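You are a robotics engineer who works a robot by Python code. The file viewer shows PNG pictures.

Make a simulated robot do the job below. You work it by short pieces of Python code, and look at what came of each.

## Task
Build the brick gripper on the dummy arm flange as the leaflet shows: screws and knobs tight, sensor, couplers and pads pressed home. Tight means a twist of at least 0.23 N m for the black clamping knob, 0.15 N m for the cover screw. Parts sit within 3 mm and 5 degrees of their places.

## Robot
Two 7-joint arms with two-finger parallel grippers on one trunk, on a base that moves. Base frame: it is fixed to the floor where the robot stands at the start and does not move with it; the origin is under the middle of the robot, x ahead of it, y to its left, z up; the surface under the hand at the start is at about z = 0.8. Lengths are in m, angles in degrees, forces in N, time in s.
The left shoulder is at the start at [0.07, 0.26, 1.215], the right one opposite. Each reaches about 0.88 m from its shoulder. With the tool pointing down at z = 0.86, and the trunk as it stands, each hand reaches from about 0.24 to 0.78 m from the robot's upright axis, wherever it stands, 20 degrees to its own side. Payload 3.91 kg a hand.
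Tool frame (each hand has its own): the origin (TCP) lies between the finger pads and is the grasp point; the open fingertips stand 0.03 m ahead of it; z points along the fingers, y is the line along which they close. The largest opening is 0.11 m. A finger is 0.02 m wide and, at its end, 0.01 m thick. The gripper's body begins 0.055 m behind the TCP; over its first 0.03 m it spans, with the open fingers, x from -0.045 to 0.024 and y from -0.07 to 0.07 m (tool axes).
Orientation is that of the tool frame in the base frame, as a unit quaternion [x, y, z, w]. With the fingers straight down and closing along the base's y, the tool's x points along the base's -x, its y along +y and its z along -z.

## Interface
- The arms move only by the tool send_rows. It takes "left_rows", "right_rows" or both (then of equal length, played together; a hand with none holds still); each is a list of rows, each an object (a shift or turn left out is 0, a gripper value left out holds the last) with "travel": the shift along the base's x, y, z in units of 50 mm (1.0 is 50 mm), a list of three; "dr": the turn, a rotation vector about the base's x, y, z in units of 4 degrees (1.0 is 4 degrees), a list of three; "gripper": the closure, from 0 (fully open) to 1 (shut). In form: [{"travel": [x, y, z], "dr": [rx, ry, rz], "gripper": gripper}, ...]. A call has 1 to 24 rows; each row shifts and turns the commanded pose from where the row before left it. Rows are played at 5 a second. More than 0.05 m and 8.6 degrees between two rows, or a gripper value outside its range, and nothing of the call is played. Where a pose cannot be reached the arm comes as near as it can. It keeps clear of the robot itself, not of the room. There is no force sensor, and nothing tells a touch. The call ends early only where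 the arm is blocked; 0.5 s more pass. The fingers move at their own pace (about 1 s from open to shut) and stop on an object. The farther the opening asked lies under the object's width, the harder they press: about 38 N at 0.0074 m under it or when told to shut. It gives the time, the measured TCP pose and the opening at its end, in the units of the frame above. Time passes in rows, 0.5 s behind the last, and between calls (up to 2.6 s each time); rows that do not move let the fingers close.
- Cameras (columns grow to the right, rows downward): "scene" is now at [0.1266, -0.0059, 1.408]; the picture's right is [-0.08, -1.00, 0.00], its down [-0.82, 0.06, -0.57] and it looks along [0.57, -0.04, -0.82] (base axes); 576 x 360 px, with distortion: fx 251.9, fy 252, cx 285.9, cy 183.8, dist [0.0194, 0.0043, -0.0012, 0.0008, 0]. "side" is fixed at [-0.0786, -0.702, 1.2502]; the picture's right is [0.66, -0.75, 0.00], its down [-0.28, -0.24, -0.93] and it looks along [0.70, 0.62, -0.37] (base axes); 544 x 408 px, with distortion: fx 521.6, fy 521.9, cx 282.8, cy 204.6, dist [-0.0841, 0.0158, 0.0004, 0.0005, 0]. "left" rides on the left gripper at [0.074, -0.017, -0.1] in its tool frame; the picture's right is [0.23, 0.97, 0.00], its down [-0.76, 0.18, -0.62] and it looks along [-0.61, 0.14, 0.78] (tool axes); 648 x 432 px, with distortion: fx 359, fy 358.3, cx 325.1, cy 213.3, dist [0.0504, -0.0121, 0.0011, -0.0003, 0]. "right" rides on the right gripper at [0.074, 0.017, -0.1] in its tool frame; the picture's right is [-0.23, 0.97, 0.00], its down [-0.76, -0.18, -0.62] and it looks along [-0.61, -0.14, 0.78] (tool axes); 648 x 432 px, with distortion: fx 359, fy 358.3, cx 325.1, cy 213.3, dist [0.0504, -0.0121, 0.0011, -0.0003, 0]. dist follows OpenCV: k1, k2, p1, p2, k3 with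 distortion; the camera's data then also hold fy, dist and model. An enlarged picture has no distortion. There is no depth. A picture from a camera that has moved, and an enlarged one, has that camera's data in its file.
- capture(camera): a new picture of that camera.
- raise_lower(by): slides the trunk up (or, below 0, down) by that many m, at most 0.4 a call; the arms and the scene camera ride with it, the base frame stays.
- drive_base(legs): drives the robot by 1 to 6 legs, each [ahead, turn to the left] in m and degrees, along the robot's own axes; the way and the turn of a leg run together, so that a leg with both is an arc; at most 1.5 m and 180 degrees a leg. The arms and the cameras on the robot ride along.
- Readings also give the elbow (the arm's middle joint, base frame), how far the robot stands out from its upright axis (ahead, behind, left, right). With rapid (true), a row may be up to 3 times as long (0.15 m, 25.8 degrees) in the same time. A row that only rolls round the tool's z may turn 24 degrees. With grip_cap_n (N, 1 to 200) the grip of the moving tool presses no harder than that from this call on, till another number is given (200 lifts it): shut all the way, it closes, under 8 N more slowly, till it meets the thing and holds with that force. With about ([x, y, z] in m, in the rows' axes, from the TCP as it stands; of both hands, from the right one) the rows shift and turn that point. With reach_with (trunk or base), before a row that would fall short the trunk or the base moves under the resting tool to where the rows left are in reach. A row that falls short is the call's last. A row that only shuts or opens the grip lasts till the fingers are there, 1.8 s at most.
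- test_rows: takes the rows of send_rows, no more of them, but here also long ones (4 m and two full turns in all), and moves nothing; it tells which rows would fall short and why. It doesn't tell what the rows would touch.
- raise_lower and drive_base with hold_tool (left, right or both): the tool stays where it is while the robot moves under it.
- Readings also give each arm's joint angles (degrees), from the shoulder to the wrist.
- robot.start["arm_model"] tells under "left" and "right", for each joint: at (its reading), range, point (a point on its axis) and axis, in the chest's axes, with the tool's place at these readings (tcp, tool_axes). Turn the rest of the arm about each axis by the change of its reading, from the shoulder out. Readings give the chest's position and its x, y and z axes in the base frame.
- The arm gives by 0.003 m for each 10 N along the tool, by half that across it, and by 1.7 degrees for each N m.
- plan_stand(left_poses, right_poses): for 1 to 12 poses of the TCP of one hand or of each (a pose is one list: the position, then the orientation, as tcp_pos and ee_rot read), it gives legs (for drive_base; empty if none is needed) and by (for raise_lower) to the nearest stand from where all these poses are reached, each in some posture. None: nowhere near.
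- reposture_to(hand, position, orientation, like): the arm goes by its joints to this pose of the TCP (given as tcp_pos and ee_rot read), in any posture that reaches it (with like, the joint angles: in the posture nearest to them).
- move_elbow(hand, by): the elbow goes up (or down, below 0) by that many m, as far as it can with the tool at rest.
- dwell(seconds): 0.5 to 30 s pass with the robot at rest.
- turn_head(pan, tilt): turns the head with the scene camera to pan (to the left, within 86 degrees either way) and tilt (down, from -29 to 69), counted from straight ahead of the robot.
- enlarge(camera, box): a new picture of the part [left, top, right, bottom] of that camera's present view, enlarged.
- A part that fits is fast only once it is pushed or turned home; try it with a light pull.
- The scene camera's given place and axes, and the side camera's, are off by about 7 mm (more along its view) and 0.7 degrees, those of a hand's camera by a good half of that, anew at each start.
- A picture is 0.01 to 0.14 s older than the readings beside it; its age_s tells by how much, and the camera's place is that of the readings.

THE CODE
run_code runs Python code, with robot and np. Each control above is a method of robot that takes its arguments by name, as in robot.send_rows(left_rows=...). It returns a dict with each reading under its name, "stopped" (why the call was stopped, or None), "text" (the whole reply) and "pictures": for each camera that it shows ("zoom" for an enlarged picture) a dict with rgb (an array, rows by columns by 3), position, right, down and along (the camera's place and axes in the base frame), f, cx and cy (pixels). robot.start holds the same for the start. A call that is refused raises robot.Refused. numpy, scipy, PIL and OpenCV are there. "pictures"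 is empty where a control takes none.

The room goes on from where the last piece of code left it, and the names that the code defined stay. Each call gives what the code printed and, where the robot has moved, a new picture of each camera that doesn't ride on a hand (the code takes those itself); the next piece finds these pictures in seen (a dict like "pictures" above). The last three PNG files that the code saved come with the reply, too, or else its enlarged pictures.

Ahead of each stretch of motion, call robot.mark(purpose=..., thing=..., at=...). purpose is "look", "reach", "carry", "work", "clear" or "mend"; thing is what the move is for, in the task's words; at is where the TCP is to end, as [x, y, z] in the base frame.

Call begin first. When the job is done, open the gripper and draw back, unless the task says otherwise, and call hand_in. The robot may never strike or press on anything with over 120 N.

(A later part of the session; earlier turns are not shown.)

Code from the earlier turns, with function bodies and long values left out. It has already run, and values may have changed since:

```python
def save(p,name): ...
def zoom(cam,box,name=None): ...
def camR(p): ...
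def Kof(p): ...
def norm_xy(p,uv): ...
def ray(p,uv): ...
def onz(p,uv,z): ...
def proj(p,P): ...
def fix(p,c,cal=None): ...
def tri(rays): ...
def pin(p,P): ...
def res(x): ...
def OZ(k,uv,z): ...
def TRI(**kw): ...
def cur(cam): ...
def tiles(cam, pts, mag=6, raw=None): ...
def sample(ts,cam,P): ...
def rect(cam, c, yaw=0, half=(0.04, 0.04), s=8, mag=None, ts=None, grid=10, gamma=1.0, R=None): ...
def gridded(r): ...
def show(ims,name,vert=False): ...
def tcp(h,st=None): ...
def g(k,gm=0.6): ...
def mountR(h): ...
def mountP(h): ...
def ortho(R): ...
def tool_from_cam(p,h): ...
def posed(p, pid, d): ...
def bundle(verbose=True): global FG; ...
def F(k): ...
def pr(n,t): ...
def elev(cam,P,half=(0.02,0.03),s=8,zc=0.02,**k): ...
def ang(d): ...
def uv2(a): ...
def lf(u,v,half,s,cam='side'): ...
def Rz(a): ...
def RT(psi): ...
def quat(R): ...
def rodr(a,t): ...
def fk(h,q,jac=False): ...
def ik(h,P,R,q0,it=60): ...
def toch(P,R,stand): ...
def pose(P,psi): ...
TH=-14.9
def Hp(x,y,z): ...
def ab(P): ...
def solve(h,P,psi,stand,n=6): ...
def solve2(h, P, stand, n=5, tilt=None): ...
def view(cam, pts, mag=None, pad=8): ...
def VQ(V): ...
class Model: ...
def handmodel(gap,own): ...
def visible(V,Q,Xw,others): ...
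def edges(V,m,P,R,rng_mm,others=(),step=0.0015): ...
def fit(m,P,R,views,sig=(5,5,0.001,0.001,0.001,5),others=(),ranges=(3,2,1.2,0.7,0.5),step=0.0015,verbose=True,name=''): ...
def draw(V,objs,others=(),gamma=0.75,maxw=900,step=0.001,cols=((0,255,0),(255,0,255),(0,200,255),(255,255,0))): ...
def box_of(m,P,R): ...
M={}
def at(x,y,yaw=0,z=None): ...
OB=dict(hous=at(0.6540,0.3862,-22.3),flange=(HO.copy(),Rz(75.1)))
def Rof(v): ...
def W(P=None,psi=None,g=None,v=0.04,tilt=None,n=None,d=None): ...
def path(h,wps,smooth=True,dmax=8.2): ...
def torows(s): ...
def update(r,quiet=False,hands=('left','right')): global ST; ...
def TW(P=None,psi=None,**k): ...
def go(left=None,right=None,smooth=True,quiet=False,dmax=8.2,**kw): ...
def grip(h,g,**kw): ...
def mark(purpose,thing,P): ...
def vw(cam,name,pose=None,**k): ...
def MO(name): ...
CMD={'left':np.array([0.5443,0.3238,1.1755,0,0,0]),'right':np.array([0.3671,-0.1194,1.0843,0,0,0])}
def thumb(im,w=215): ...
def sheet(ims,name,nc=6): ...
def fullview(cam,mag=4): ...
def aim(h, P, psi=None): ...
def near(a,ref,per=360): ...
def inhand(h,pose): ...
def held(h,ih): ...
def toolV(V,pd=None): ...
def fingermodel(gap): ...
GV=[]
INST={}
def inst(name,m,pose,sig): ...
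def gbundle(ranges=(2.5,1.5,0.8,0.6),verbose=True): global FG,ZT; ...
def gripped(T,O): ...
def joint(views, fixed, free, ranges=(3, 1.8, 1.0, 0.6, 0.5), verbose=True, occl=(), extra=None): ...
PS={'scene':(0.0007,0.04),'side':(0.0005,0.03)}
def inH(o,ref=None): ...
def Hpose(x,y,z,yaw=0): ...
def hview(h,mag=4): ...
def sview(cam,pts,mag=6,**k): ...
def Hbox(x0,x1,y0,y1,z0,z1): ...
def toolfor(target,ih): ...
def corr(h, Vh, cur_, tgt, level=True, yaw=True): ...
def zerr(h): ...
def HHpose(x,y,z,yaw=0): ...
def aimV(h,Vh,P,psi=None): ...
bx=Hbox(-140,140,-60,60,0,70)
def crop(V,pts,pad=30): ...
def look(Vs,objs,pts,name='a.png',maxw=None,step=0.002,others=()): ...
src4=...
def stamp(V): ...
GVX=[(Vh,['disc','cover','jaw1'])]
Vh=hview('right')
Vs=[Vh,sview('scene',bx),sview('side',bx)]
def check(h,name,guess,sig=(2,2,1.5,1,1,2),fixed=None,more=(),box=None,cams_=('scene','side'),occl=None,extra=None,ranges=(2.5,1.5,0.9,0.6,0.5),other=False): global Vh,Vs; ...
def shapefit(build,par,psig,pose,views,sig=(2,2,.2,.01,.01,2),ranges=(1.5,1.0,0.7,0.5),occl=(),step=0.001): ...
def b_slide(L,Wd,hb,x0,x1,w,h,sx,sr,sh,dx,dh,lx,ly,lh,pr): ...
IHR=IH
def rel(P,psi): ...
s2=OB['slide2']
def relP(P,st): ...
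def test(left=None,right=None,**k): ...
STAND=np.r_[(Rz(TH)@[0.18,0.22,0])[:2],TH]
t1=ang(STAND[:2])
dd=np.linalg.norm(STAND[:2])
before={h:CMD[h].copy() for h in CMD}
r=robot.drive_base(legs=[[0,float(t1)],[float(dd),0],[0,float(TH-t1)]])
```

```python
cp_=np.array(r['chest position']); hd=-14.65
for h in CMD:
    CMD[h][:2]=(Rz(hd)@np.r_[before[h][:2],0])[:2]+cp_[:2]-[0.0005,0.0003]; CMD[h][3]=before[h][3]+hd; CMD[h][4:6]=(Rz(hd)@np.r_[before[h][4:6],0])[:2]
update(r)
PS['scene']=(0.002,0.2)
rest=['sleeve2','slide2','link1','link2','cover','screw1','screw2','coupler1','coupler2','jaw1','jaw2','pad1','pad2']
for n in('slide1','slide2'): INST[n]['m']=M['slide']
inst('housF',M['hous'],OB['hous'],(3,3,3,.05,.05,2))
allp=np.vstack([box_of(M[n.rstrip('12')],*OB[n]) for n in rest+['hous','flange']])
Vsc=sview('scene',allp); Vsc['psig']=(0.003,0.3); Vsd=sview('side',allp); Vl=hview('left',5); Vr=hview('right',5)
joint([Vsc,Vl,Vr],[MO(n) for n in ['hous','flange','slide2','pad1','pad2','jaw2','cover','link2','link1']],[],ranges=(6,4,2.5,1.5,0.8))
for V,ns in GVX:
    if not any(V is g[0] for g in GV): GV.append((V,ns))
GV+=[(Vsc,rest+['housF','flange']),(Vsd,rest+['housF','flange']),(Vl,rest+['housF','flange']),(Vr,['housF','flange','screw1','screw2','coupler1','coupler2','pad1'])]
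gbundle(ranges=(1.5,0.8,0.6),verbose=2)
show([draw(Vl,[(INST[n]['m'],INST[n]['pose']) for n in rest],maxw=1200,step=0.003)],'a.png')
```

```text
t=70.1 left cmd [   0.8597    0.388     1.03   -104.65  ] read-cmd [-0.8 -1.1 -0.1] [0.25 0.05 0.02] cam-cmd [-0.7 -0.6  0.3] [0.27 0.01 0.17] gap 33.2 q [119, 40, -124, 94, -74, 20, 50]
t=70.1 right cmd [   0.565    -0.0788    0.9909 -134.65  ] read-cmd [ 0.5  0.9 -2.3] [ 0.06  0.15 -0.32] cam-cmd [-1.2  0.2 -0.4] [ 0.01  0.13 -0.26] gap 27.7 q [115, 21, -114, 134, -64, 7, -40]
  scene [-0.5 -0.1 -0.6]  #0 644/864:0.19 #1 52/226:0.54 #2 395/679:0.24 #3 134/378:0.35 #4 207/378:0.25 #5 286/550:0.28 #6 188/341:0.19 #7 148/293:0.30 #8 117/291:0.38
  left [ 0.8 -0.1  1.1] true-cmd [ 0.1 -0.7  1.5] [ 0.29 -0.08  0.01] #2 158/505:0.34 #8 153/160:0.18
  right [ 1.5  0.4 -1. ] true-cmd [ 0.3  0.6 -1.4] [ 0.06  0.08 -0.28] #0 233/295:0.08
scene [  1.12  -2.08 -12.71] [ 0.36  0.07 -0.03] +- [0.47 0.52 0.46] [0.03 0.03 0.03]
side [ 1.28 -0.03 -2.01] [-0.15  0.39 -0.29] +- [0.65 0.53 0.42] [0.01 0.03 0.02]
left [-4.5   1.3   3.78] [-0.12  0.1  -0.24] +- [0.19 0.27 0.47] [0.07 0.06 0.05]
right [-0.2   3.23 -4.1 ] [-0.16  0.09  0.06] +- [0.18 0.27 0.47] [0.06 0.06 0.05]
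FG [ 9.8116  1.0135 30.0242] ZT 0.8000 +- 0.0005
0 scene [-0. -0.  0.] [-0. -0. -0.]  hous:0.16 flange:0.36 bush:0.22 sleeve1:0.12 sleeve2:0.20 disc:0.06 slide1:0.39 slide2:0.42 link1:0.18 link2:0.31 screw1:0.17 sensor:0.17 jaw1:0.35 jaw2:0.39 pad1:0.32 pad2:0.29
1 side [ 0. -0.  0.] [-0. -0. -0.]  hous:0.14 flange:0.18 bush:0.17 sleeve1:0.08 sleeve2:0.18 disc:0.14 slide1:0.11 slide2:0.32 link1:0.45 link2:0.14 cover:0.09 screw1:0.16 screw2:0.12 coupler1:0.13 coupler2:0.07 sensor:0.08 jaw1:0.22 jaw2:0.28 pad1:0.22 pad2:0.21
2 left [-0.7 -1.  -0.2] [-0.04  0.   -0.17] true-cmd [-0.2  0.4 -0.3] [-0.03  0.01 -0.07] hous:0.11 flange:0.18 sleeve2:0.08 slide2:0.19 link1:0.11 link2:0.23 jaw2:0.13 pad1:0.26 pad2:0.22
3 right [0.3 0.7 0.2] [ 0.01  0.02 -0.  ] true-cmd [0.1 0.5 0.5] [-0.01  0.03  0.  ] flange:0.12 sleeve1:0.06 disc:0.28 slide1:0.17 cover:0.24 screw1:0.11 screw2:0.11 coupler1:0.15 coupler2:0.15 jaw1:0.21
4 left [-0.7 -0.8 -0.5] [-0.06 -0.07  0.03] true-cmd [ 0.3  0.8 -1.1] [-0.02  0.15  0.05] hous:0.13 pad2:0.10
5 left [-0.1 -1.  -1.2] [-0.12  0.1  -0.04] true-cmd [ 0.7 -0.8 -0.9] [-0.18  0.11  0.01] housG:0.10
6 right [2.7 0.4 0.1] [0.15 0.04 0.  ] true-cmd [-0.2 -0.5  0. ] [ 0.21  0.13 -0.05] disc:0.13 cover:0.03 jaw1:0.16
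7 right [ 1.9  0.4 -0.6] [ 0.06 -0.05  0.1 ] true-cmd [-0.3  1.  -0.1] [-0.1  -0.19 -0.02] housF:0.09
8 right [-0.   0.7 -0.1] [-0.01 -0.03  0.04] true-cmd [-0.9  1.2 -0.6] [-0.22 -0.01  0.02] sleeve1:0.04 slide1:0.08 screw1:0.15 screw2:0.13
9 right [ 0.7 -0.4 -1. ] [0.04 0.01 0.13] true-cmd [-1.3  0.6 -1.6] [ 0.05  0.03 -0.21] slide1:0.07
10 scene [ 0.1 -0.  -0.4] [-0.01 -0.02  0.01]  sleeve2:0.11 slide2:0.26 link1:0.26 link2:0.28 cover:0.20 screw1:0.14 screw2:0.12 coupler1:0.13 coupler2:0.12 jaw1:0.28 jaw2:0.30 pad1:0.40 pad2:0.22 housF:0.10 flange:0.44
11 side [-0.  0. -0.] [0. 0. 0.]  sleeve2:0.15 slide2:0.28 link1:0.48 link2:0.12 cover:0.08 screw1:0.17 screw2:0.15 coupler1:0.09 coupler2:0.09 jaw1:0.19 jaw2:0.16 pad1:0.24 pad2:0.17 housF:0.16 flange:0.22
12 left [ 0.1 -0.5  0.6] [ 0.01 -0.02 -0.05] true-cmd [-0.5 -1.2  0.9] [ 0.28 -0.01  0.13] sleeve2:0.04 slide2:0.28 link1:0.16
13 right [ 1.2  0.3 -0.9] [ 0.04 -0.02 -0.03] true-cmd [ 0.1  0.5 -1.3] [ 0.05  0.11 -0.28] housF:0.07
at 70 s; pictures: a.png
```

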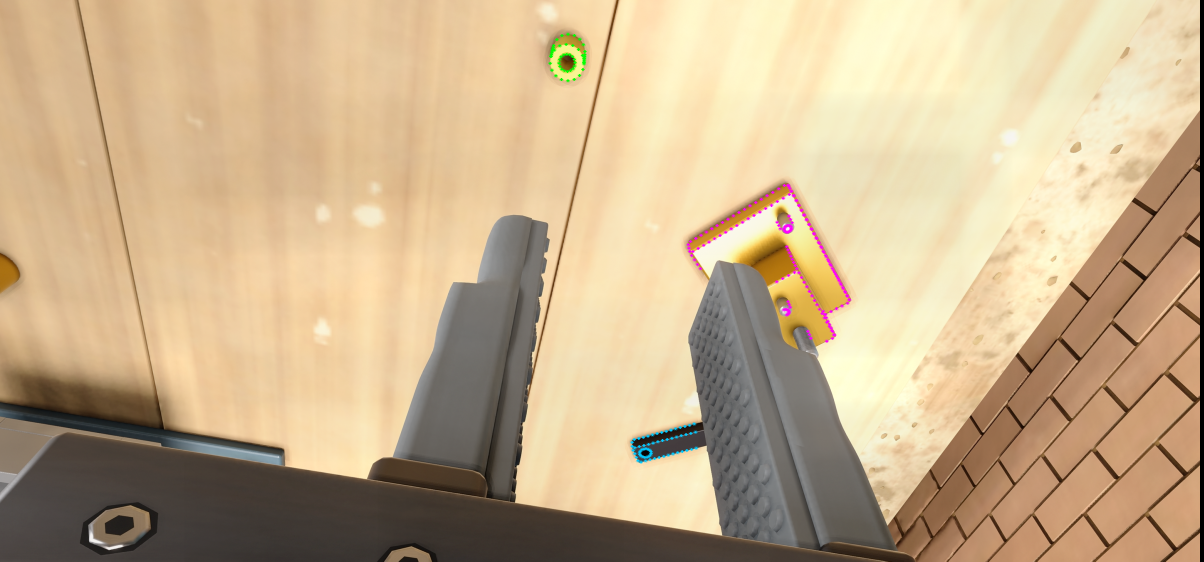

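```python
for n in rest+['flange','sensor']: OB[n]=INST[n]['pose']
OB['hous']=INST['housF']['pose']; HF=OB['flange']; HH=(OB['hous'][0].copy(),OB['hous'][1]@Rz(180)); PSI=ang(HH[1][:,0])-180; tx=HH[1][:,0]
print(HH[0],PSI,inH(HH)); PS['scene']=(0.0008,0.05)
Pp=OB['sleeve2'][0]-tx*0.0045
mark('reach','yellow sleeve',Pp+[0,0,0.039])
go(left=[W(Pp+[0,0,0.12],PSI),W(Pp+[0,0,0.066],v=0.025)])
bx3=box_of(M['sleeve'],*OB['sleeve2'])
o=check('left','sleeve2',OB['sleeve2'],sig=(1,1,.2,.01,.01,.01),fixed=[MO('hous'),MO('slide2'),MO('link1'),MO('link2')],box=np.vstack([bx3,bx]),occl=[])
look(Vs,[(M['sleeve'],o[0])],bx3)
```

```text
[0.528  0.0897 0.8499] -105.06253330343219 (array([-0.16, -0.71,  0.14]), 'yaw -0.21', 'lean', array([-0.02,  0.04]))
t=72.1 left cmd [   0.839     0.3845    0.8659 -105.0625] read-cmd [ 0.5 -0.9  0.2] [ 0.25  0.05 -0.05] cam-cmd [1.4 0.4 0.7] [0.26 0.15 0.18] gap 33.2 q [100, 41, -126, 94, -60, 5, 52]
  left [-1.5 -1.1 -0.3] true-cmd [-0.  -0.7  0.4] [ 0.25  0.09 -0.1 ] #1 184/226:0.06 #4 126/126:0.02
  scene [ 0.1 -0.1 -0.1]  #0 663/872:0.10 #4 64/82:0.16
  side [-0.1 -0.1  0.1]  #0 690/889:0.11 #1 8/48:0.39 #3 194/291:0.12 #4 76/127:0.21
  free 0 [0.84   0.3885 0.8   ] +- [0.16 0.16 0.12] inH (array([ 368.59, -225.65,  -49.76]), 'yaw -75.14', 'lean', array([-0.,  0.]))
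  in housing: (array([ 369.54, -223.57,  -50.17]), 'yaw -74.94', 'lean', array([ 0.02, -0.04]))
  in hand: [ 4.51 -0.08 66.25]
at 72 s; pictures: scene, side, a.png
```

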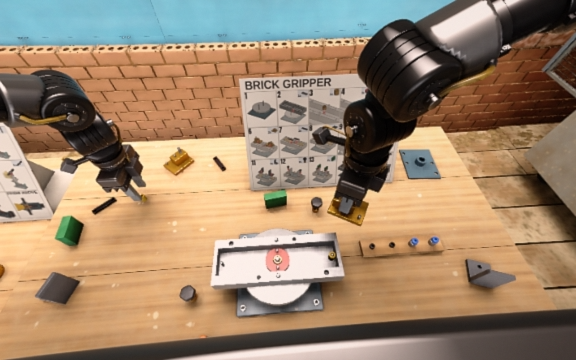

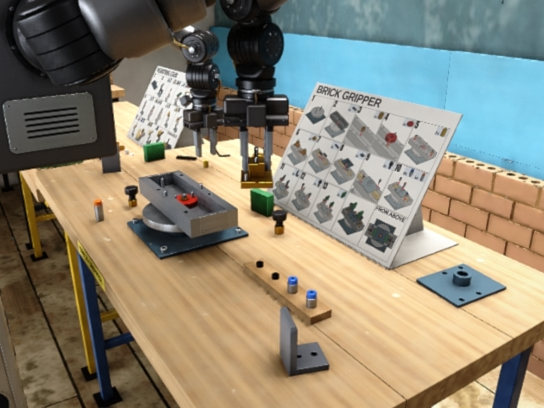

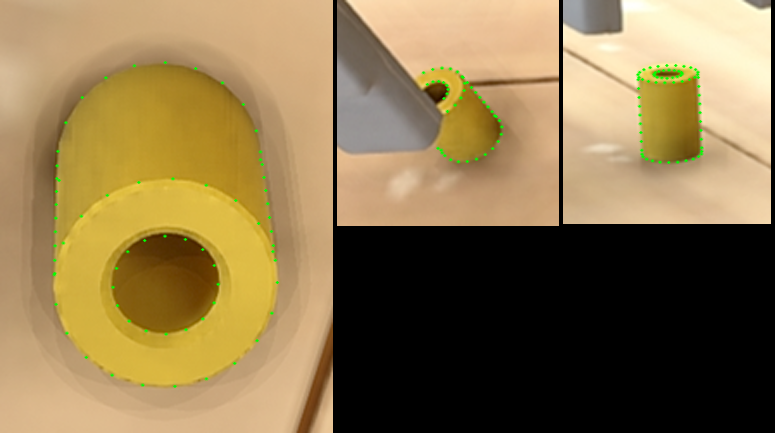

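```python
T=toolV(Vh); P,_=aimV('left',Vh,o[0][0]-T[1][:,0]*0.0045+[0,0,0.039])
go(left=[W(P,v=0.012)]); grip('left',0.0)
IH=(np.array([0.0045,0,0.039]),RT(PSI).T)
tg=HHpose(120-4.5,0,41+39)[0]+[0.0005,0.0008,0]
mark('carry','yellow sleeve',tg-[0,0,0.033])
go(left=[W(d=[0,0,15],v=0.015),W(d=[-40,-25,90]),W(tg+[0,0,0.018]),W(tg,v=0.012)])
o=check('left','sleeve2',None,sig=(2,2,1,1,1,.01),other=True)
look(Vs[:3],[(M['sleeve'],o[0]),MO('hous')],Hbox(90,140,-35,35,10,70))
```

```text
t=73.5 left cmd [   0.8389    0.3848    0.8386 -105.0625] read-cmd [-0.6 -1.2  1.9] [0.25 0.05 0.11] cam-cmd [-0.   1.   2.2] [0.29 0.16 0.11] gap 33.2 q [96, 41, -124, 92, -60, 3, 50]
t=74.2 left cmd [   0.8389    0.3848    0.8386 -105.0625] read-cmd [-0.4 -1.3  1.8] [0.18 0.14 0.11] cam-cmd [0.2 0.9 2.2] [0.31 0.18 0.11] gap 12.2 q [96, 41, -124, 92, -60, 3, 50]
t=78.0 left cmd [   0.5585    0.2021    0.93   -105.0625] read-cmd [ 0.2 -0.7 -0.2] [0.25 0.05 0.11] cam-cmd [ 1.1 -1.2  0.4] [0.25 0.19 0.12] gap 12.2 q [103, 7, -112, 143, -67, -7, 131]
  left [-1.5  0.3 -0.3] true-cmd [-0.3 -0.8  0.1] [0.23 0.1  0.02] #0 224/245:0.06 #1 67/79:0.04
  scene [ 0.  -0.2  0.1]  #0 587/738:0.07
  side [-0.1 -0.1 -0. ]  #0 692/866:0.10 #1 49/72:0.15
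  right [ 1.2  0.1 -0.9] true-cmd [ 0.3  0.7 -1.3] [ 0.05  0.11 -0.26] #0 254/296:0.07
  free 0 [0.5592 0.2058 0.8909] +- [0.09 0.12 0.15] inH (array([119.98,  -1.05,  41.07]), 'yaw -75.02', 'lean', array([0.79, 0.17]))
  in housing: (array([120.15,   0.07,  40.89]), 'yaw -74.82', 'lean', array([0.8 , 0.13]))
  in hand: [ 4.53 -0.1  39.19]
at 78 s; pictures: scene, side, a.png
```

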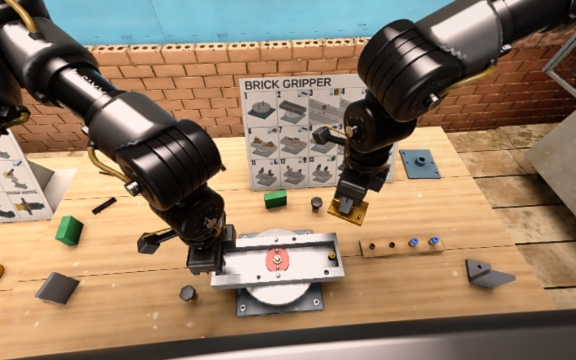

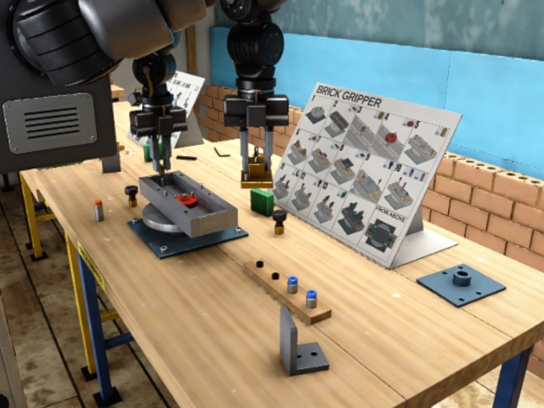

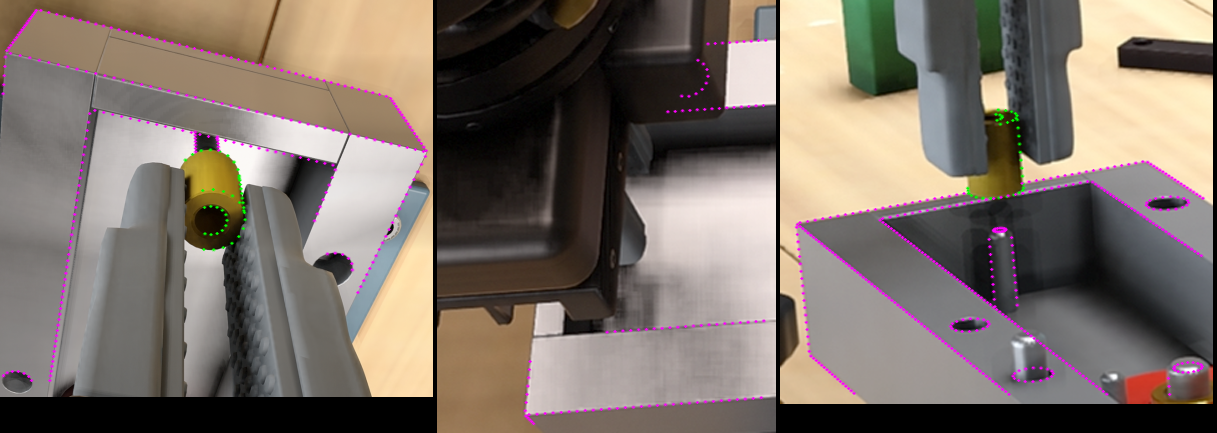

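```python
T=toolV(Vh); IH=(T[1].T@(o[0][0]-T[0]),T[1].T@o[0][1])
k=corr('left',Vh,o[0],HHpose(119.9,0,32),level=False,yaw=False)
go(left=[W(**k,v=0.005),W(d=[0,0,-8],v=0.003)])
if zerr('left')<2.5:
    go(left=[W(d=[0,0,-13],v=0.006),W(d=[0,0,-3],v=0.003)])
o=check('left','sleeve2',None,sig=(2,2,2,1,1,.01))
look(Vs,[(M['sleeve'],o[0]),MO('hous')],Hbox(90,140,-35,35,10,70))
```

```text
t=79.6 left cmd [   0.5585    0.2018    0.9131 -105.0625] read-cmd [-0.3 -0.8  0.1] [0.34 0.12 0.11] cam-cmd [ 0.2 -2.2  0.7] [0.41 0.14 0.09] gap 12.2 q [101, 7, -113, 141, -68, -10, 130]
t=81.7 left cmd [   0.5585    0.2018    0.8971 -105.0625] read-cmd [-0.2 -1.1 -0.2] [ 0.32 -0.04  0.11] cam-cmd [-0.1 -1.7  2.5] [0.27 0.02 0.25] gap 12.2 q [98, 6, -115, 140, -68, -12, 130]
  left [-0.8  0.4 -1.7] true-cmd [-1.  -1.3  0.8] [ 0.3  -0.05  0.04] #0 215/220:0.07 #1 28/30:0.11
  scene [ 0.1 -0.1  0. ]  #0 578/708:0.16
  side [-0.1 -0.  -0.1]  #0 569/811:0.15 #1 12/44:0.38
  free 0 [0.5589 0.2053 0.859 ] +- [0.25 0.27 0.19] inH (array([119.48,  -0.91,   9.22]), 'yaw -74.80', 'lean', array([ 1.21, -0.87]))
  in housing: (array([119.64,   0.23,   9.04]), 'yaw -74.59', 'lean', array([ 1.23, -0.91]))
  in hand: [ 4.78  0.09 38.84]
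at 82 s; pictures: scene, side, a.png
```

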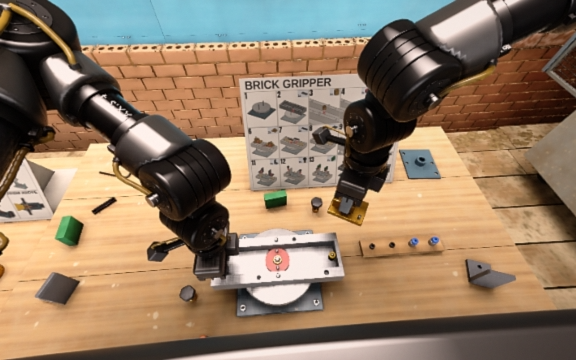

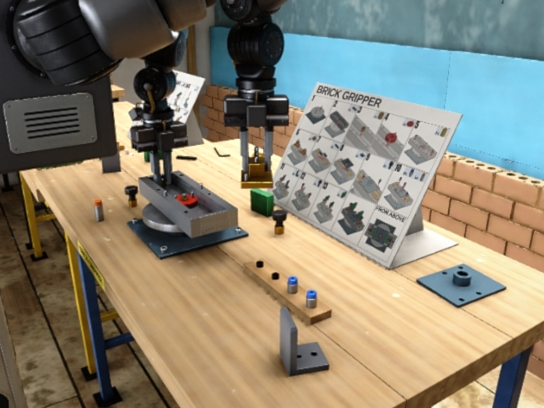

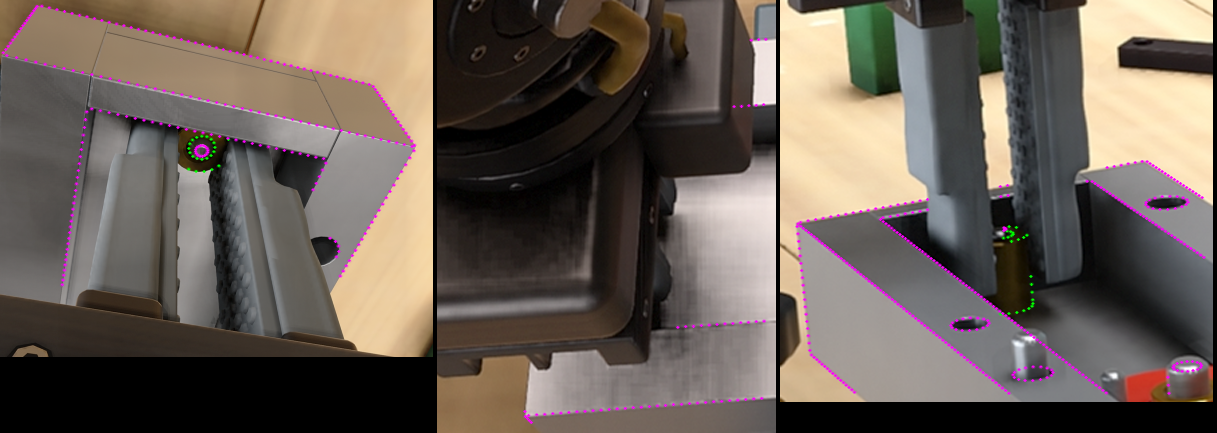

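```python
OB['sleeve2']=HHpose(120,0,8)
s2=OB['slide2']; sy=ang(s2[1][:,0])-180; Pp=s2[0]+s2[1]@[-0.006,0,0]; print(Pp,sy)
P,psi=toolfor(HHpose(75.3,0,44,180),IHR); psi=near(psi,-105); P=P+[0,-0.0006,0.0005]; print(P,psi)
mark('clear','yellow sleeve',CMD['left'][:3]+[0,0,0.04])
grip('left',0.022,quiet=True)
mark('carry','slide',P-[0,0,0.036])
go(left=[W(d=[0,0,14],v=0.012),W(d=[0,0,24],v=0.024),W(Pp+[0,0,0.135],sy,g=0.046,v=0.045),W(Pp+[0,0,0.078],v=0.025)],
   right=[W(n=6),W(P+[0,0,0.03],psi,v=0.035),W(P,v=0.012)])
IH=IHR
fx=[MO('hous'),MO('sleeve2'),MO('sleeve1')]
o=check('right','slide1',None,sig=(2,2,1,.5,.5,1),fixed=fx,more=[(M['disc'],OB['disc'],(1,1,.3,.01,.01,2))])
look(Vs,[(M['slide'],o[0]),MO('hous'),(M['disc'],o[1]),MO('sleeve2')],Hbox(-30,140,-45,45,10,100))
```

```text
[0.9438 0.2768 0.7999] -56.79410614814594
[0.5489 0.1676 0.9444] -104.80938820247651
t=86.8 left cmd [  0.9438   0.2768   0.8779 -56.7941] read-cmd [-0.1 -2.2  0.9] [0.26 0.25 0.08] cam-cmd [1.9 0.5 2. ] [0.34 0.08 0.15] gap 46.2 q [94, 17, -125, 54, -64, 22, 89]
t=86.8 right cmd [   0.5489    0.1676    0.9444 -104.8094] read-cmd [ 1.2  0.1 -1.6] [ 0.07 -0.09 -0.14] cam-cmd [ 0.6 -1.1 -0.9] [ 0.12  0.02 -0.2 ] gap 27.7 q [109, -19, -107, 114, -61, 7, -48]
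  right [ 0.3  1.3 -0.3] true-cmd [ 1.   0.2 -1.1] [ 0.06 -0.12 -0.34] #0 184/215:0.13 #1 75/107:0.17 #3 464/487:0.09 #4 109/127:0.11
  scene [ 0.2 -0.2 -0. ]  #0 504/656:0.19 #2 61/126:0.30 #3 131/276:0.30 #4 192/301:0.21
  side [ 0.1 -0.  -0.2]  #0 359/724:0.29 #1 16/29:0.18 #3 296/569:0.27 #4 139/218:0.20
  free 0 [0.5484 0.1621 0.893 ] +- [0.09 0.09 0.12] inH (array([75.  , -1.86, 43.25]), 'yaw 179.28', 'lean', array([-0.13,  0.01]))
  free 1 [0.5278 0.0896 0.8574] +- [0.09 0.09 0.11] inH (array([-0.3 , -0.52,  7.6 ]), 'yaw 179.74', 'lean', array([0.36, 0.13]))
  in housing: (array([75.18, -0.9 , 43.09]), 'yaw 179.49', 'lean', array([-0.12, -0.03]))
  in housing: (array([-0.14,  0.18,  7.46]), 'yaw 179.95', 'lean', array([0.37, 0.09]))
  in hand: [-5.96  0.06 50.24]
at 87 s; pictures: scene, side, a.png
```

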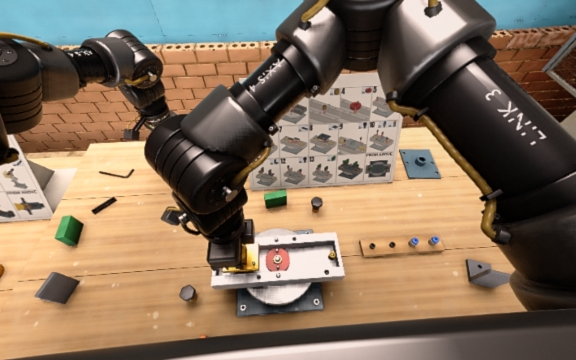

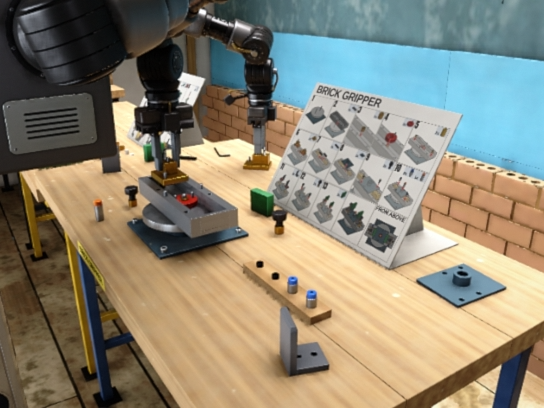

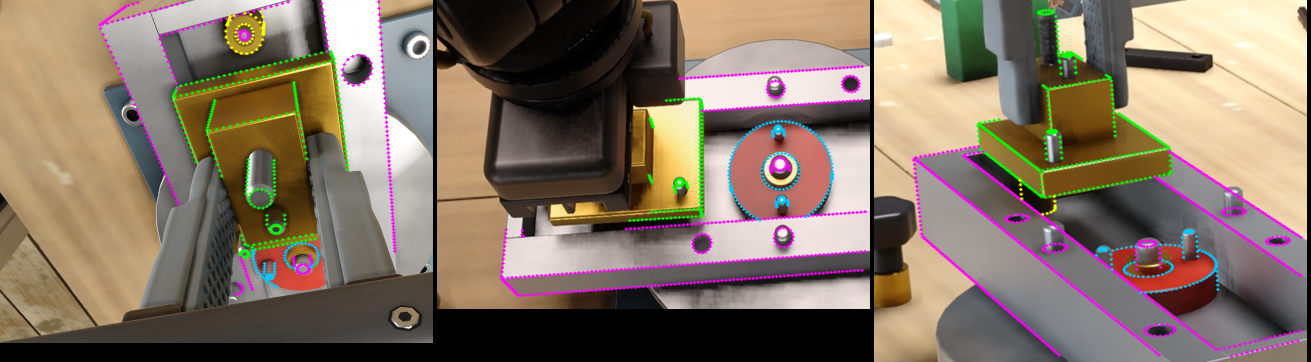

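```python
def rehouse(p):
    global HH,PSI,tx
    old=OB['hous']; Rd=p[1]@old[1].T
    for n in ASM: OB[n]=(p[0]+Rd@(OB[n][0]-old[0]),Rd@OB[n][1])
    OB['hous']=p; HH=(p[0].copy(),p[1]@Rz(180)); PSI=ang(HH[1][:,0])-180; tx=HH[1][:,0]
ASM=['bush','disc','sleeve1','sleeve2']
bxf=Hbox(-140,140,-100,100,-50,100)
Vs=[Vh,sview('scene',bxf),sview('side',bxf)]
o=joint(Vs,[MO('flange')],[(M['slide'],o[0],(2,2,1,.3,.3,1)),(M['hous'],OB['hous'],(1,1,.2,.05,.05,1)),(M['disc'],o[1],(1,1,.3,.01,.01,2))],ranges=(1.5,1,0.6,0.5))
rehouse(o[1]); OB['disc']=o[2]
for p in o: print(inH(p,HH))
```

```text
right [-0.2  1.5 -0.4] true-cmd [ 0.5  0.4 -1.2] [ 0.07 -0.01 -0.16] #0 78/107:0.19 #1 463/484:0.09 #2 199/223:0.10 #3 110/128:0.11
  scene [-0.1 -0.   0.3]  #0 84/214:0.39 #1 145/275:0.25 #2 556/669:0.11 #3 207/325:0.17
  side [-0.2 -0.2  0.1]  #0 113/177:0.22 #1 264/576:0.32 #2 599/729:0.10 #3 152/254:0.25
  free 0 [0.5479 0.1623 0.893 ] +- [0.11 0.11 0.14] inH (array([75.09, -1.34, 43.22]), 'yaw 179.52', 'lean', array([-0.13, -0.04]))
  free 1 [0.528  0.09   0.8499] +- [0.09 0.1  0.1 ] inH (array([ 0.09, -0.59,  0.07]), 'yaw -179.92', 'lean', array([-0.02,  0.03]))
  free 2 [0.5275 0.0899 0.8575] +- [0.08 0.1  0.11] inH (array([-0.1 , -0.14,  7.72]), 'yaw 179.93', 'lean', array([0.36, 0.13]))
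(array([75.02, -0.87, 43.12]), 'yaw 179.45', 'lean', array([-0.11, -0.07]))
(array([0., 0., 0.]), 'yaw -180.00', 'lean', array([-0., -0.]))
(array([-0.19,  0.45,  7.64]), 'yaw 179.85', 'lean', array([0.38, 0.1 ]))
at 87 s; pictures: 1532_zoom.png, 1533_zoom.png, 1534_zoom.png
```

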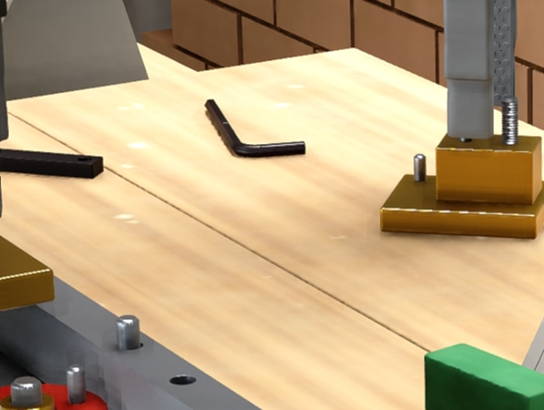

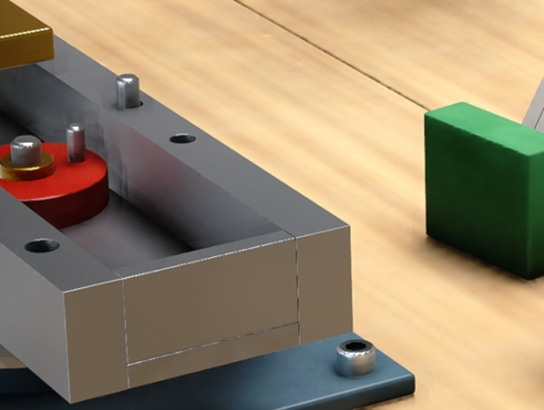

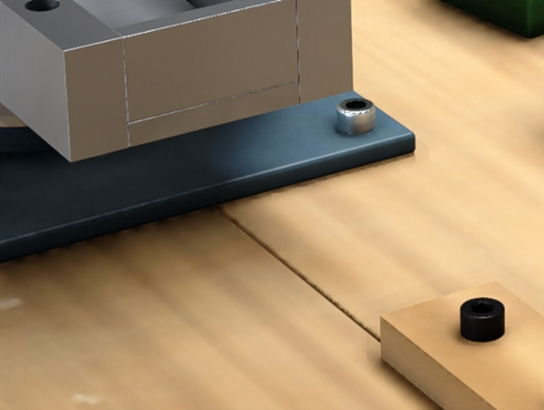

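```python
def checkH(h,name,guess=None,sig=(2,2,1.5,.4,.4,1),more=(),other=False,ranges=(2.2,1.4,0.9,0.6,0.5),fixed=(),extra=None,cams_=('scene','side')):
    global Vh,Vs,IH
    Vh=hview(h); Vs=[Vh]+[sview(c,bxf) for c in cams_]
    if other: Vs.append(sview('left' if h=='right' else 'right',bxf,mag=5))
    Vs=[V for V in Vs if V is not None]
    if guess is None: T=toolV(Vh); guess=(T[0]+T[1]@IH[0],T[1]@IH[1])
    free=[(M[name.rstrip('12')],guess,sig),(M['hous'],OB['hous'],(.5,.5,.15,.03,.03,.4))]+[(M[n.rstrip('12')],OB[n],(.7,.7,.3,.01,.01,1)) for n in more]
    occ=[MO(n) for n in ASM if n not in more and n!=name]
    o=joint(Vs,[MO('flange')]+[MO(n) for n in fixed],free,ranges=ranges,occl=occ,extra=extra,verbose=True)
    rehouse(o[1])
    for n,p in zip(more,o[2:]): OB[n]=p; print('  ',n,inH(p,HH))
    T=toolV(Vh); IH=(T[1].T@(o[0][0]-T[0]),T[1].T@o[0][1])
    print('>>',name,'in housing:',inH(o[0],HH),'in hand:',np.round(IH[0]*1e3,2))
    return o[0]
src4=src4.replace("        for j,o in enumerate(out): print('  free',j,o[0],'+-',np.round(C[6*(nv+j):6*(nv+j)+3]*1e3,2),'inH',inH(o))","        for j,o in enumerate(out[:1]): print('  free',j,o[0],'+-',np.round(C[6*(nv+j):6*(nv+j)+3]*1e3,2))").replace("PS={'scene':(0.0007,0.04),'side':(0.0005,0.03)}","")
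exec(src4)
def lookH(name,p,box,**k): look(Vs,[(M[name.rstrip('12')],p),MO('hous')]+[MO(n) for n in ASM if n!=name],box,**k)
k=corr('right',Vh,o[0],HHpose(75.3,0,38.3,180),level=False)
go(right=[W(**k,v=0.003)])
p=checkH('right','slide1',more=['disc'])
lookH('slide1',p,Hbox(-30,140,-45,45,10,100))
```

```text
t=87.8 right cmd [   0.548     0.1681    0.9396 -104.2553] read-cmd [ 0.9  1.2 -2.2] [ 0.25  0.05 -0.29] cam-cmd [0.7 1.3 0. ] [ 0.15  0.14 -0.34] gap 27.7 q [108, -19, -108, 114, -61, 6, -48]
  right [ 0.2 -0.2 -1.5] true-cmd [ 1.   1.1 -1.5] [ 0.15  0.03 -0.34] #0 77/95:0.11 #1 492/516:0.09 #2 202/210:0.09 #3 93/106:0.09
  scene [-0.3 -0.4  0.2]  #0 78/215:0.38 #1 182/319:0.25 #2 553/650:0.11 #3 209/304:0.18
  side [-0.2 -0.3  0. ]  #0 112/177:0.23 #1 286/596:0.32 #2 648/737:0.11 #3 145/240:0.25
  free 0 [0.5476 0.1635 0.888 ] +- [0.11 0.11 0.14]
   disc (array([-0.15,  0.57,  7.78]), 'yaw 179.97', 'lean', array([0.37, 0.11]))
>> slide1 in housing: (array([76.64, -0.38, 38.02]), 'yaw 179.88', 'lean', array([-0.16, -0.11])) in hand: [-5.9   0.17 50.11]
at 88 s; pictures: scene, side, a.png
```

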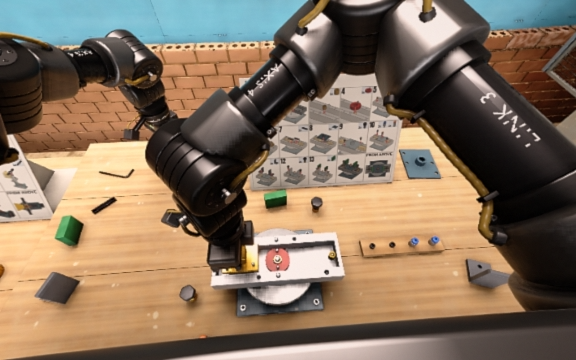

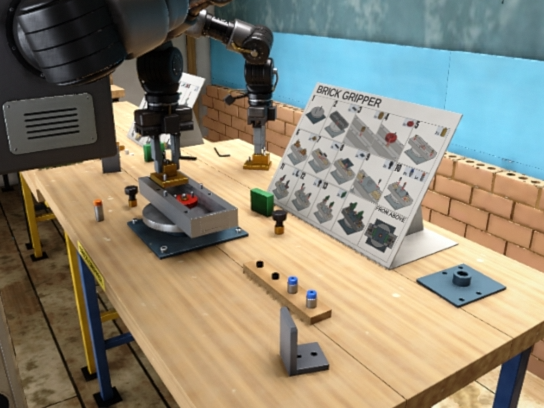

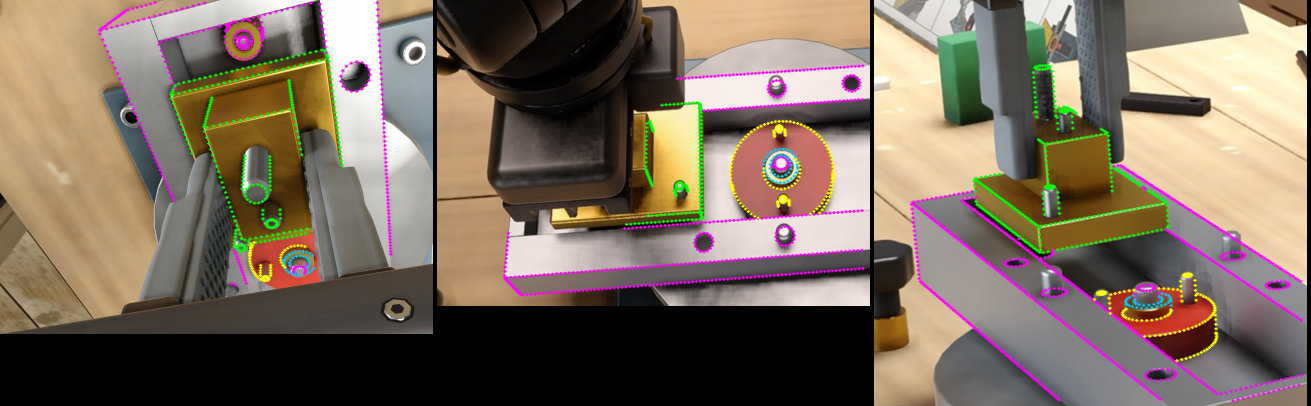

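```python
k=corr('right',Vh,p,HHpose(75.2,0,37.5,180),level=False,yaw=False)
go(right=[W(**k,n=1),W(d=[0,0,-6.5],v=0.003)])
p=checkH('right','slide1',more=['disc'])
lookH('slide1',p,Hbox(-30,140,-45,45,10,100))
```

```text
t=89.2 right cmd [   0.5473    0.1668    0.9326 -104.2553] read-cmd [1.4 1.8 4. ] [ 0.08  0.64 -0.29] cam-cmd [0.8 0.8 3.6] [ 0.27  0.65 -0.28] gap 27.7 q [108, -19, -108, 114, -61, 7, -48]
  right [-0.   0.8  0.1] true-cmd [0.7 1.6 3.7] [ 0.13  0.63 -0.33] #0 67/96:0.14 #1 433/485:0.08 #2 216/218:0.09 #3 95/102:0.09
  scene [-0.1 -0.2  0.2]  #0 93/213:0.36 #1 143/279:0.29 #2 562/648:0.08 #3 200/305:0.16
  side [-0.3 -0.3  0.1]  #0 111/177:0.22 #1 317/568:0.26 #2 617/735:0.11 #3 140/240:0.26
  free 0 [0.5462 0.1628 0.8859] +- [0.11 0.11 0.13]
   disc (array([-0.12,  0.49,  7.73]), 'yaw -179.95', 'lean', array([0.37, 0.12]))
>> slide1 in housing: (array([75.3 ,  0.93, 35.96]), 'yaw -179.99', 'lean', array([-0.23, -0.64])) in hand: [-5.85  0.22 50.36]
at 89 s; pictures: scene, side, a.png
```

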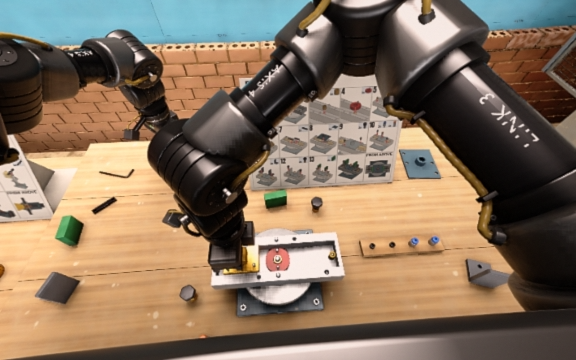

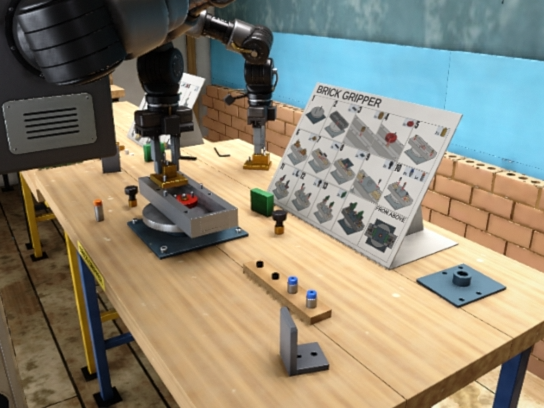

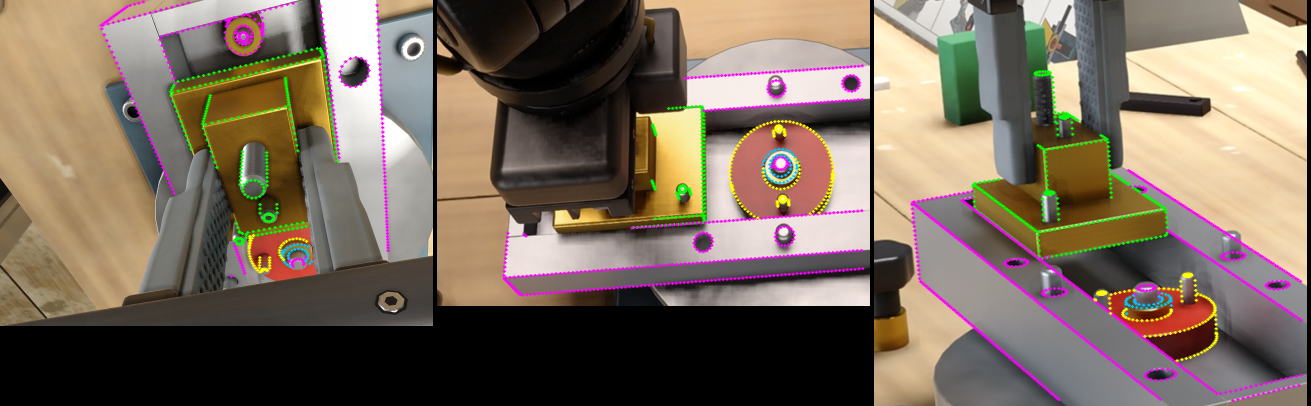

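```python
hy_=HH[1][:,1]
go(right=[W(d=[0,0,3.6],n=1),W(d=-hy_*0.8,n=1)],smooth=False)
p=checkH('right','slide1')
lookH('slide1',p,Hbox(-30,140,-45,45,10,100))
```

```text
t=90.2 right cmd [   0.5481    0.1666    0.9362 -104.2553] read-cmd [ 1.8  0.9 -1.7] [ 0.25  0.05 -0.29] cam-cmd [-0.   1.6 -2. ] [ 0.17  0.1  -0.35] gap 27.7 q [108, -19, -108, 114, -61, 6, -48]
  right [ 0.8 -0.6  0.5] true-cmd [ 0.8  1.  -1.5] [ 0.18  0.06 -0.34] #0 70/91:0.13 #1 473/513:0.08 #2 181/188:0.07
  scene [-0.2 -0.5  0.1]  #0 74/212:0.38 #1 136/274:0.29 #2 555/646:0.10
  side [-0.3 -0.2  0. ]  #0 116/177:0.18 #1 340/588:0.24 #2 587/735:0.11
  free 0 [0.5475 0.1621 0.8843] +- [0.11 0.11 0.13]
>> slide1 in housing: (array([75.23, -0.6 , 34.3 ]), 'yaw 179.98', 'lean', array([-0.46, -0.05])) in hand: [-5.85  0.22 50.4 ]
at 90 s; pictures: scene, side, a.png
```

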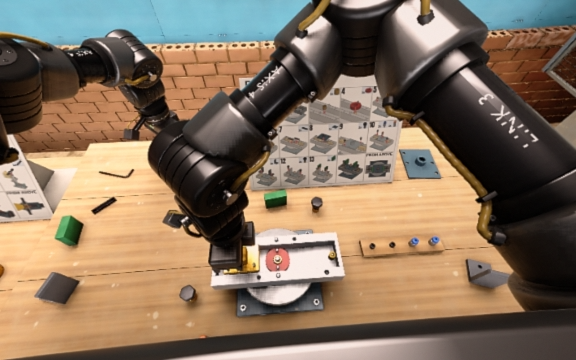

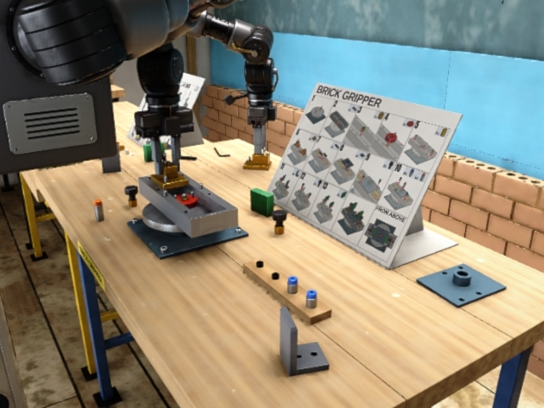

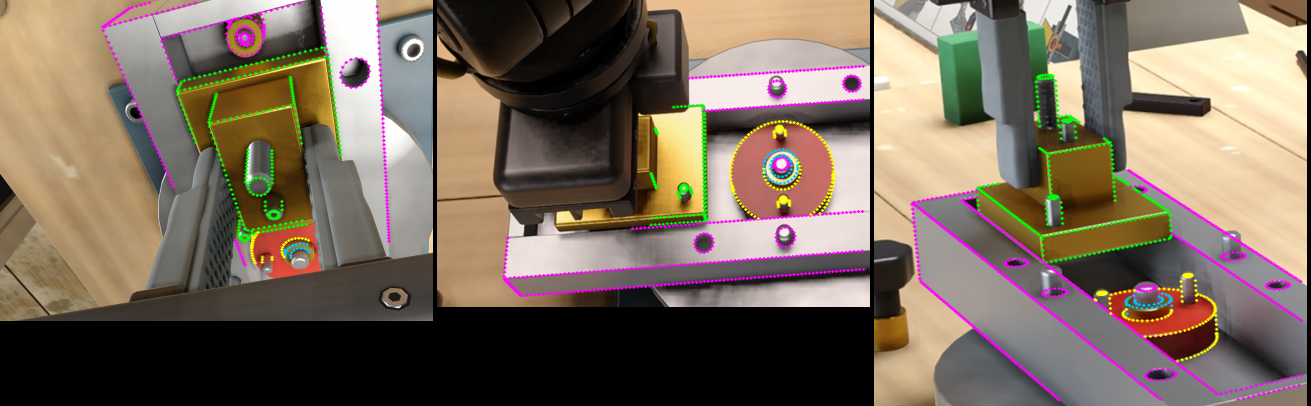

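```python
go(right=[W(d=np.r_[0,0,-9.5]+hy_*0.3,v=0.004)])
if zerr('right')<0.5: go(right=[W(d=[0,0,-16.3],v=0.006)])
p=checkH('right','slide1',more=['disc'])
lookH('slide1',p,Hbox(-30,140,-45,45,10,100))
```

```text
t=91.4 right cmd [   0.5478    0.1667    0.9267 -104.2553] read-cmd [ 0.8  1.7 -1.5] [ 0.25  0.05 -0.29] cam-cmd [-0.3  1.  -1.8] [ 0.27  0.   -0.28] gap 27.7 q [107, -20, -109, 114, -61, 5, -48]
t=92.8 right cmd [   0.5478    0.1667    0.9104 -104.2553] read-cmd [ 1.7  0.9 -1.5] [ 0.25  0.05 -0.29] cam-cmd [ 0.8  0.3 -1.9] [ 0.2   0.11 -0.32] gap 27.7 q [105, -20, -111, 112, -60, 3, -49]
  right [0.1 0.9 0.4] true-cmd [ 0.8  1.2 -1.4] [ 0.23  0.02 -0.32] #0 61/73:0.13 #1 400/469:0.07 #2 203/206:0.07 #3 70/87:0.14
  scene [-0.2 -0.5  0.1]  #0 82/209:0.36 #1 90/171:0.17 #2 549/639:0.11 #3 234/326:0.16
  side [-0.2 -0.3  0. ]  #0 106/177:0.24 #1 194/305:0.13 #2 654/761:0.11 #3 141/240:0.24
  free 0 [0.5474 0.1623 0.8585] +- [0.11 0.1  0.12]
   disc (array([-0.4 ,  0.69,  7.92]), 'yaw 179.75', 'lean', array([0.37, 0.12]))
>> slide1 in housing: (array([75.41, -0.51,  8.47]), 'yaw -179.98', 'lean', array([-0.48,  0.03])) in hand: [-5.9   0.26 50.47]
at 93 s; pictures: scene, side, a.png
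```

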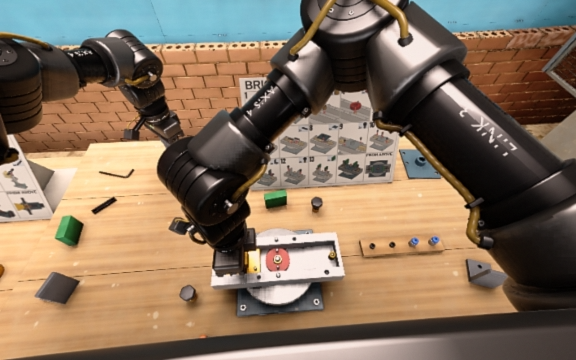

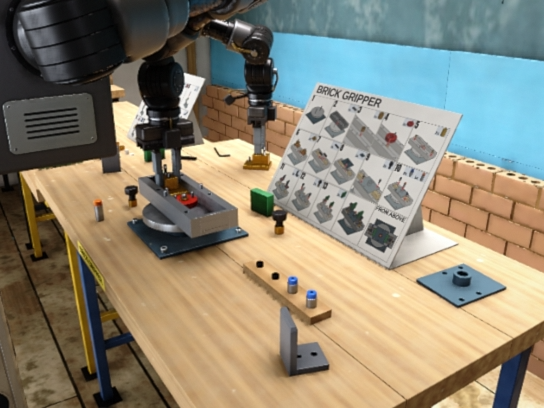

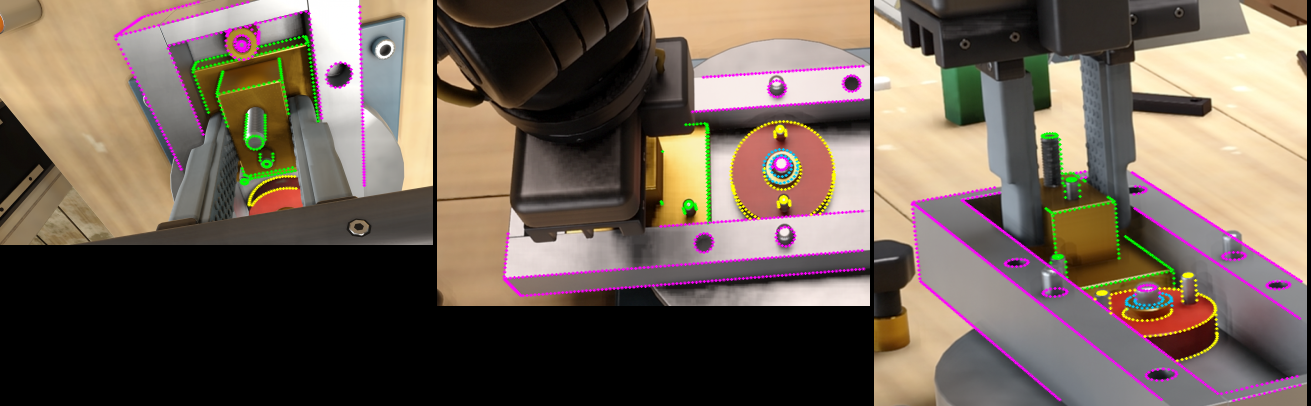

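```python
OB['slide1']=HHpose(75.41,-0.5,8,180); ASM.append('slide1')
def AB(a,b,z): return Rz(TH)@np.array([a,b,0])+[0,0,z]
cv=OB['cover']; cy=ang(cv[1][:,0]); print(cv[0],cy)
wps=[W(d=[0,0,16],v=0.012),W(d=[0,0,42],v=0.028),W(AB(0.57,-0.17,0.97),-170,g=0.05,v=0.047),W(cv[0]+[0,0,0.13],cy-180,v=0.045),W(cv[0]+[0,0,0.07],v=0.03)]
test(right=[TW(w['P'],w['psi'],d=w['d'],n=2) for w in wps])
mark('clear','slide',cv[0]+[0,0,0.07])
grip('right',0.0335,quiet=True)
go(right=wps)
bx3=box_of(M['slide'],*OB['slide2'])
o=check('left','slide2',OB['slide2'],sig=(2,2,.2,.01,.01,2),fixed=[MO('link1'),MO('link2'),MO('pad1')],box=np.vstack([bx3,box_of(M['link'],*OB['link1']),box_of(M['link'],*OB['link2']),box_of(M['pad'],*OB['pad1'])]),occl=[])
look(Vs,[(M['slide'],o[0])],bx3)
```

```text
[ 0.6956 -0.4303  0.8001] -19.44850802409543
every row is in reach
t=100.3 right cmd [   0.6956   -0.4303    0.8701 -199.4485] read-cmd [ 0.8  0.3 -1.7] [ 0.19 -0.26 -0.36] cam-cmd [-0.6 -0.5 -1.5] [ 0.23 -0.28 -0.24] gap 49.8 q [96, 40, -125, 65, -63, 17, -58]
  left [-1.7 -1.3 -1.3] true-cmd [-0.1 -1.2  1.1] [0.41 0.14 0.1 ] #0 247/291:0.10 #3 504/577:0.09
  scene [ 0.3 -0.2 -0.2]  #0 116/291:0.39 #1 161/293:0.15 #2 197/378:0.26 #3 318/565:0.22
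  side [-0.  0.  0.]  #0 49/292:0.44 #1 192/291:0.12 #2 241/377:0.18 #3 355/654:0.26
  free 0 [0.9405 0.2817 0.7999] +- [0.15 0.13 0.12]
  in housing: (array([ 291.08, -350.2 ,  -50.12]), 'yaw 48.17', 'lean', array([ 0.01, -0.  ]))
  in hand: [ 6.26  0.48 79.18]
at 100 s; pictures: scene, side, a.png
```

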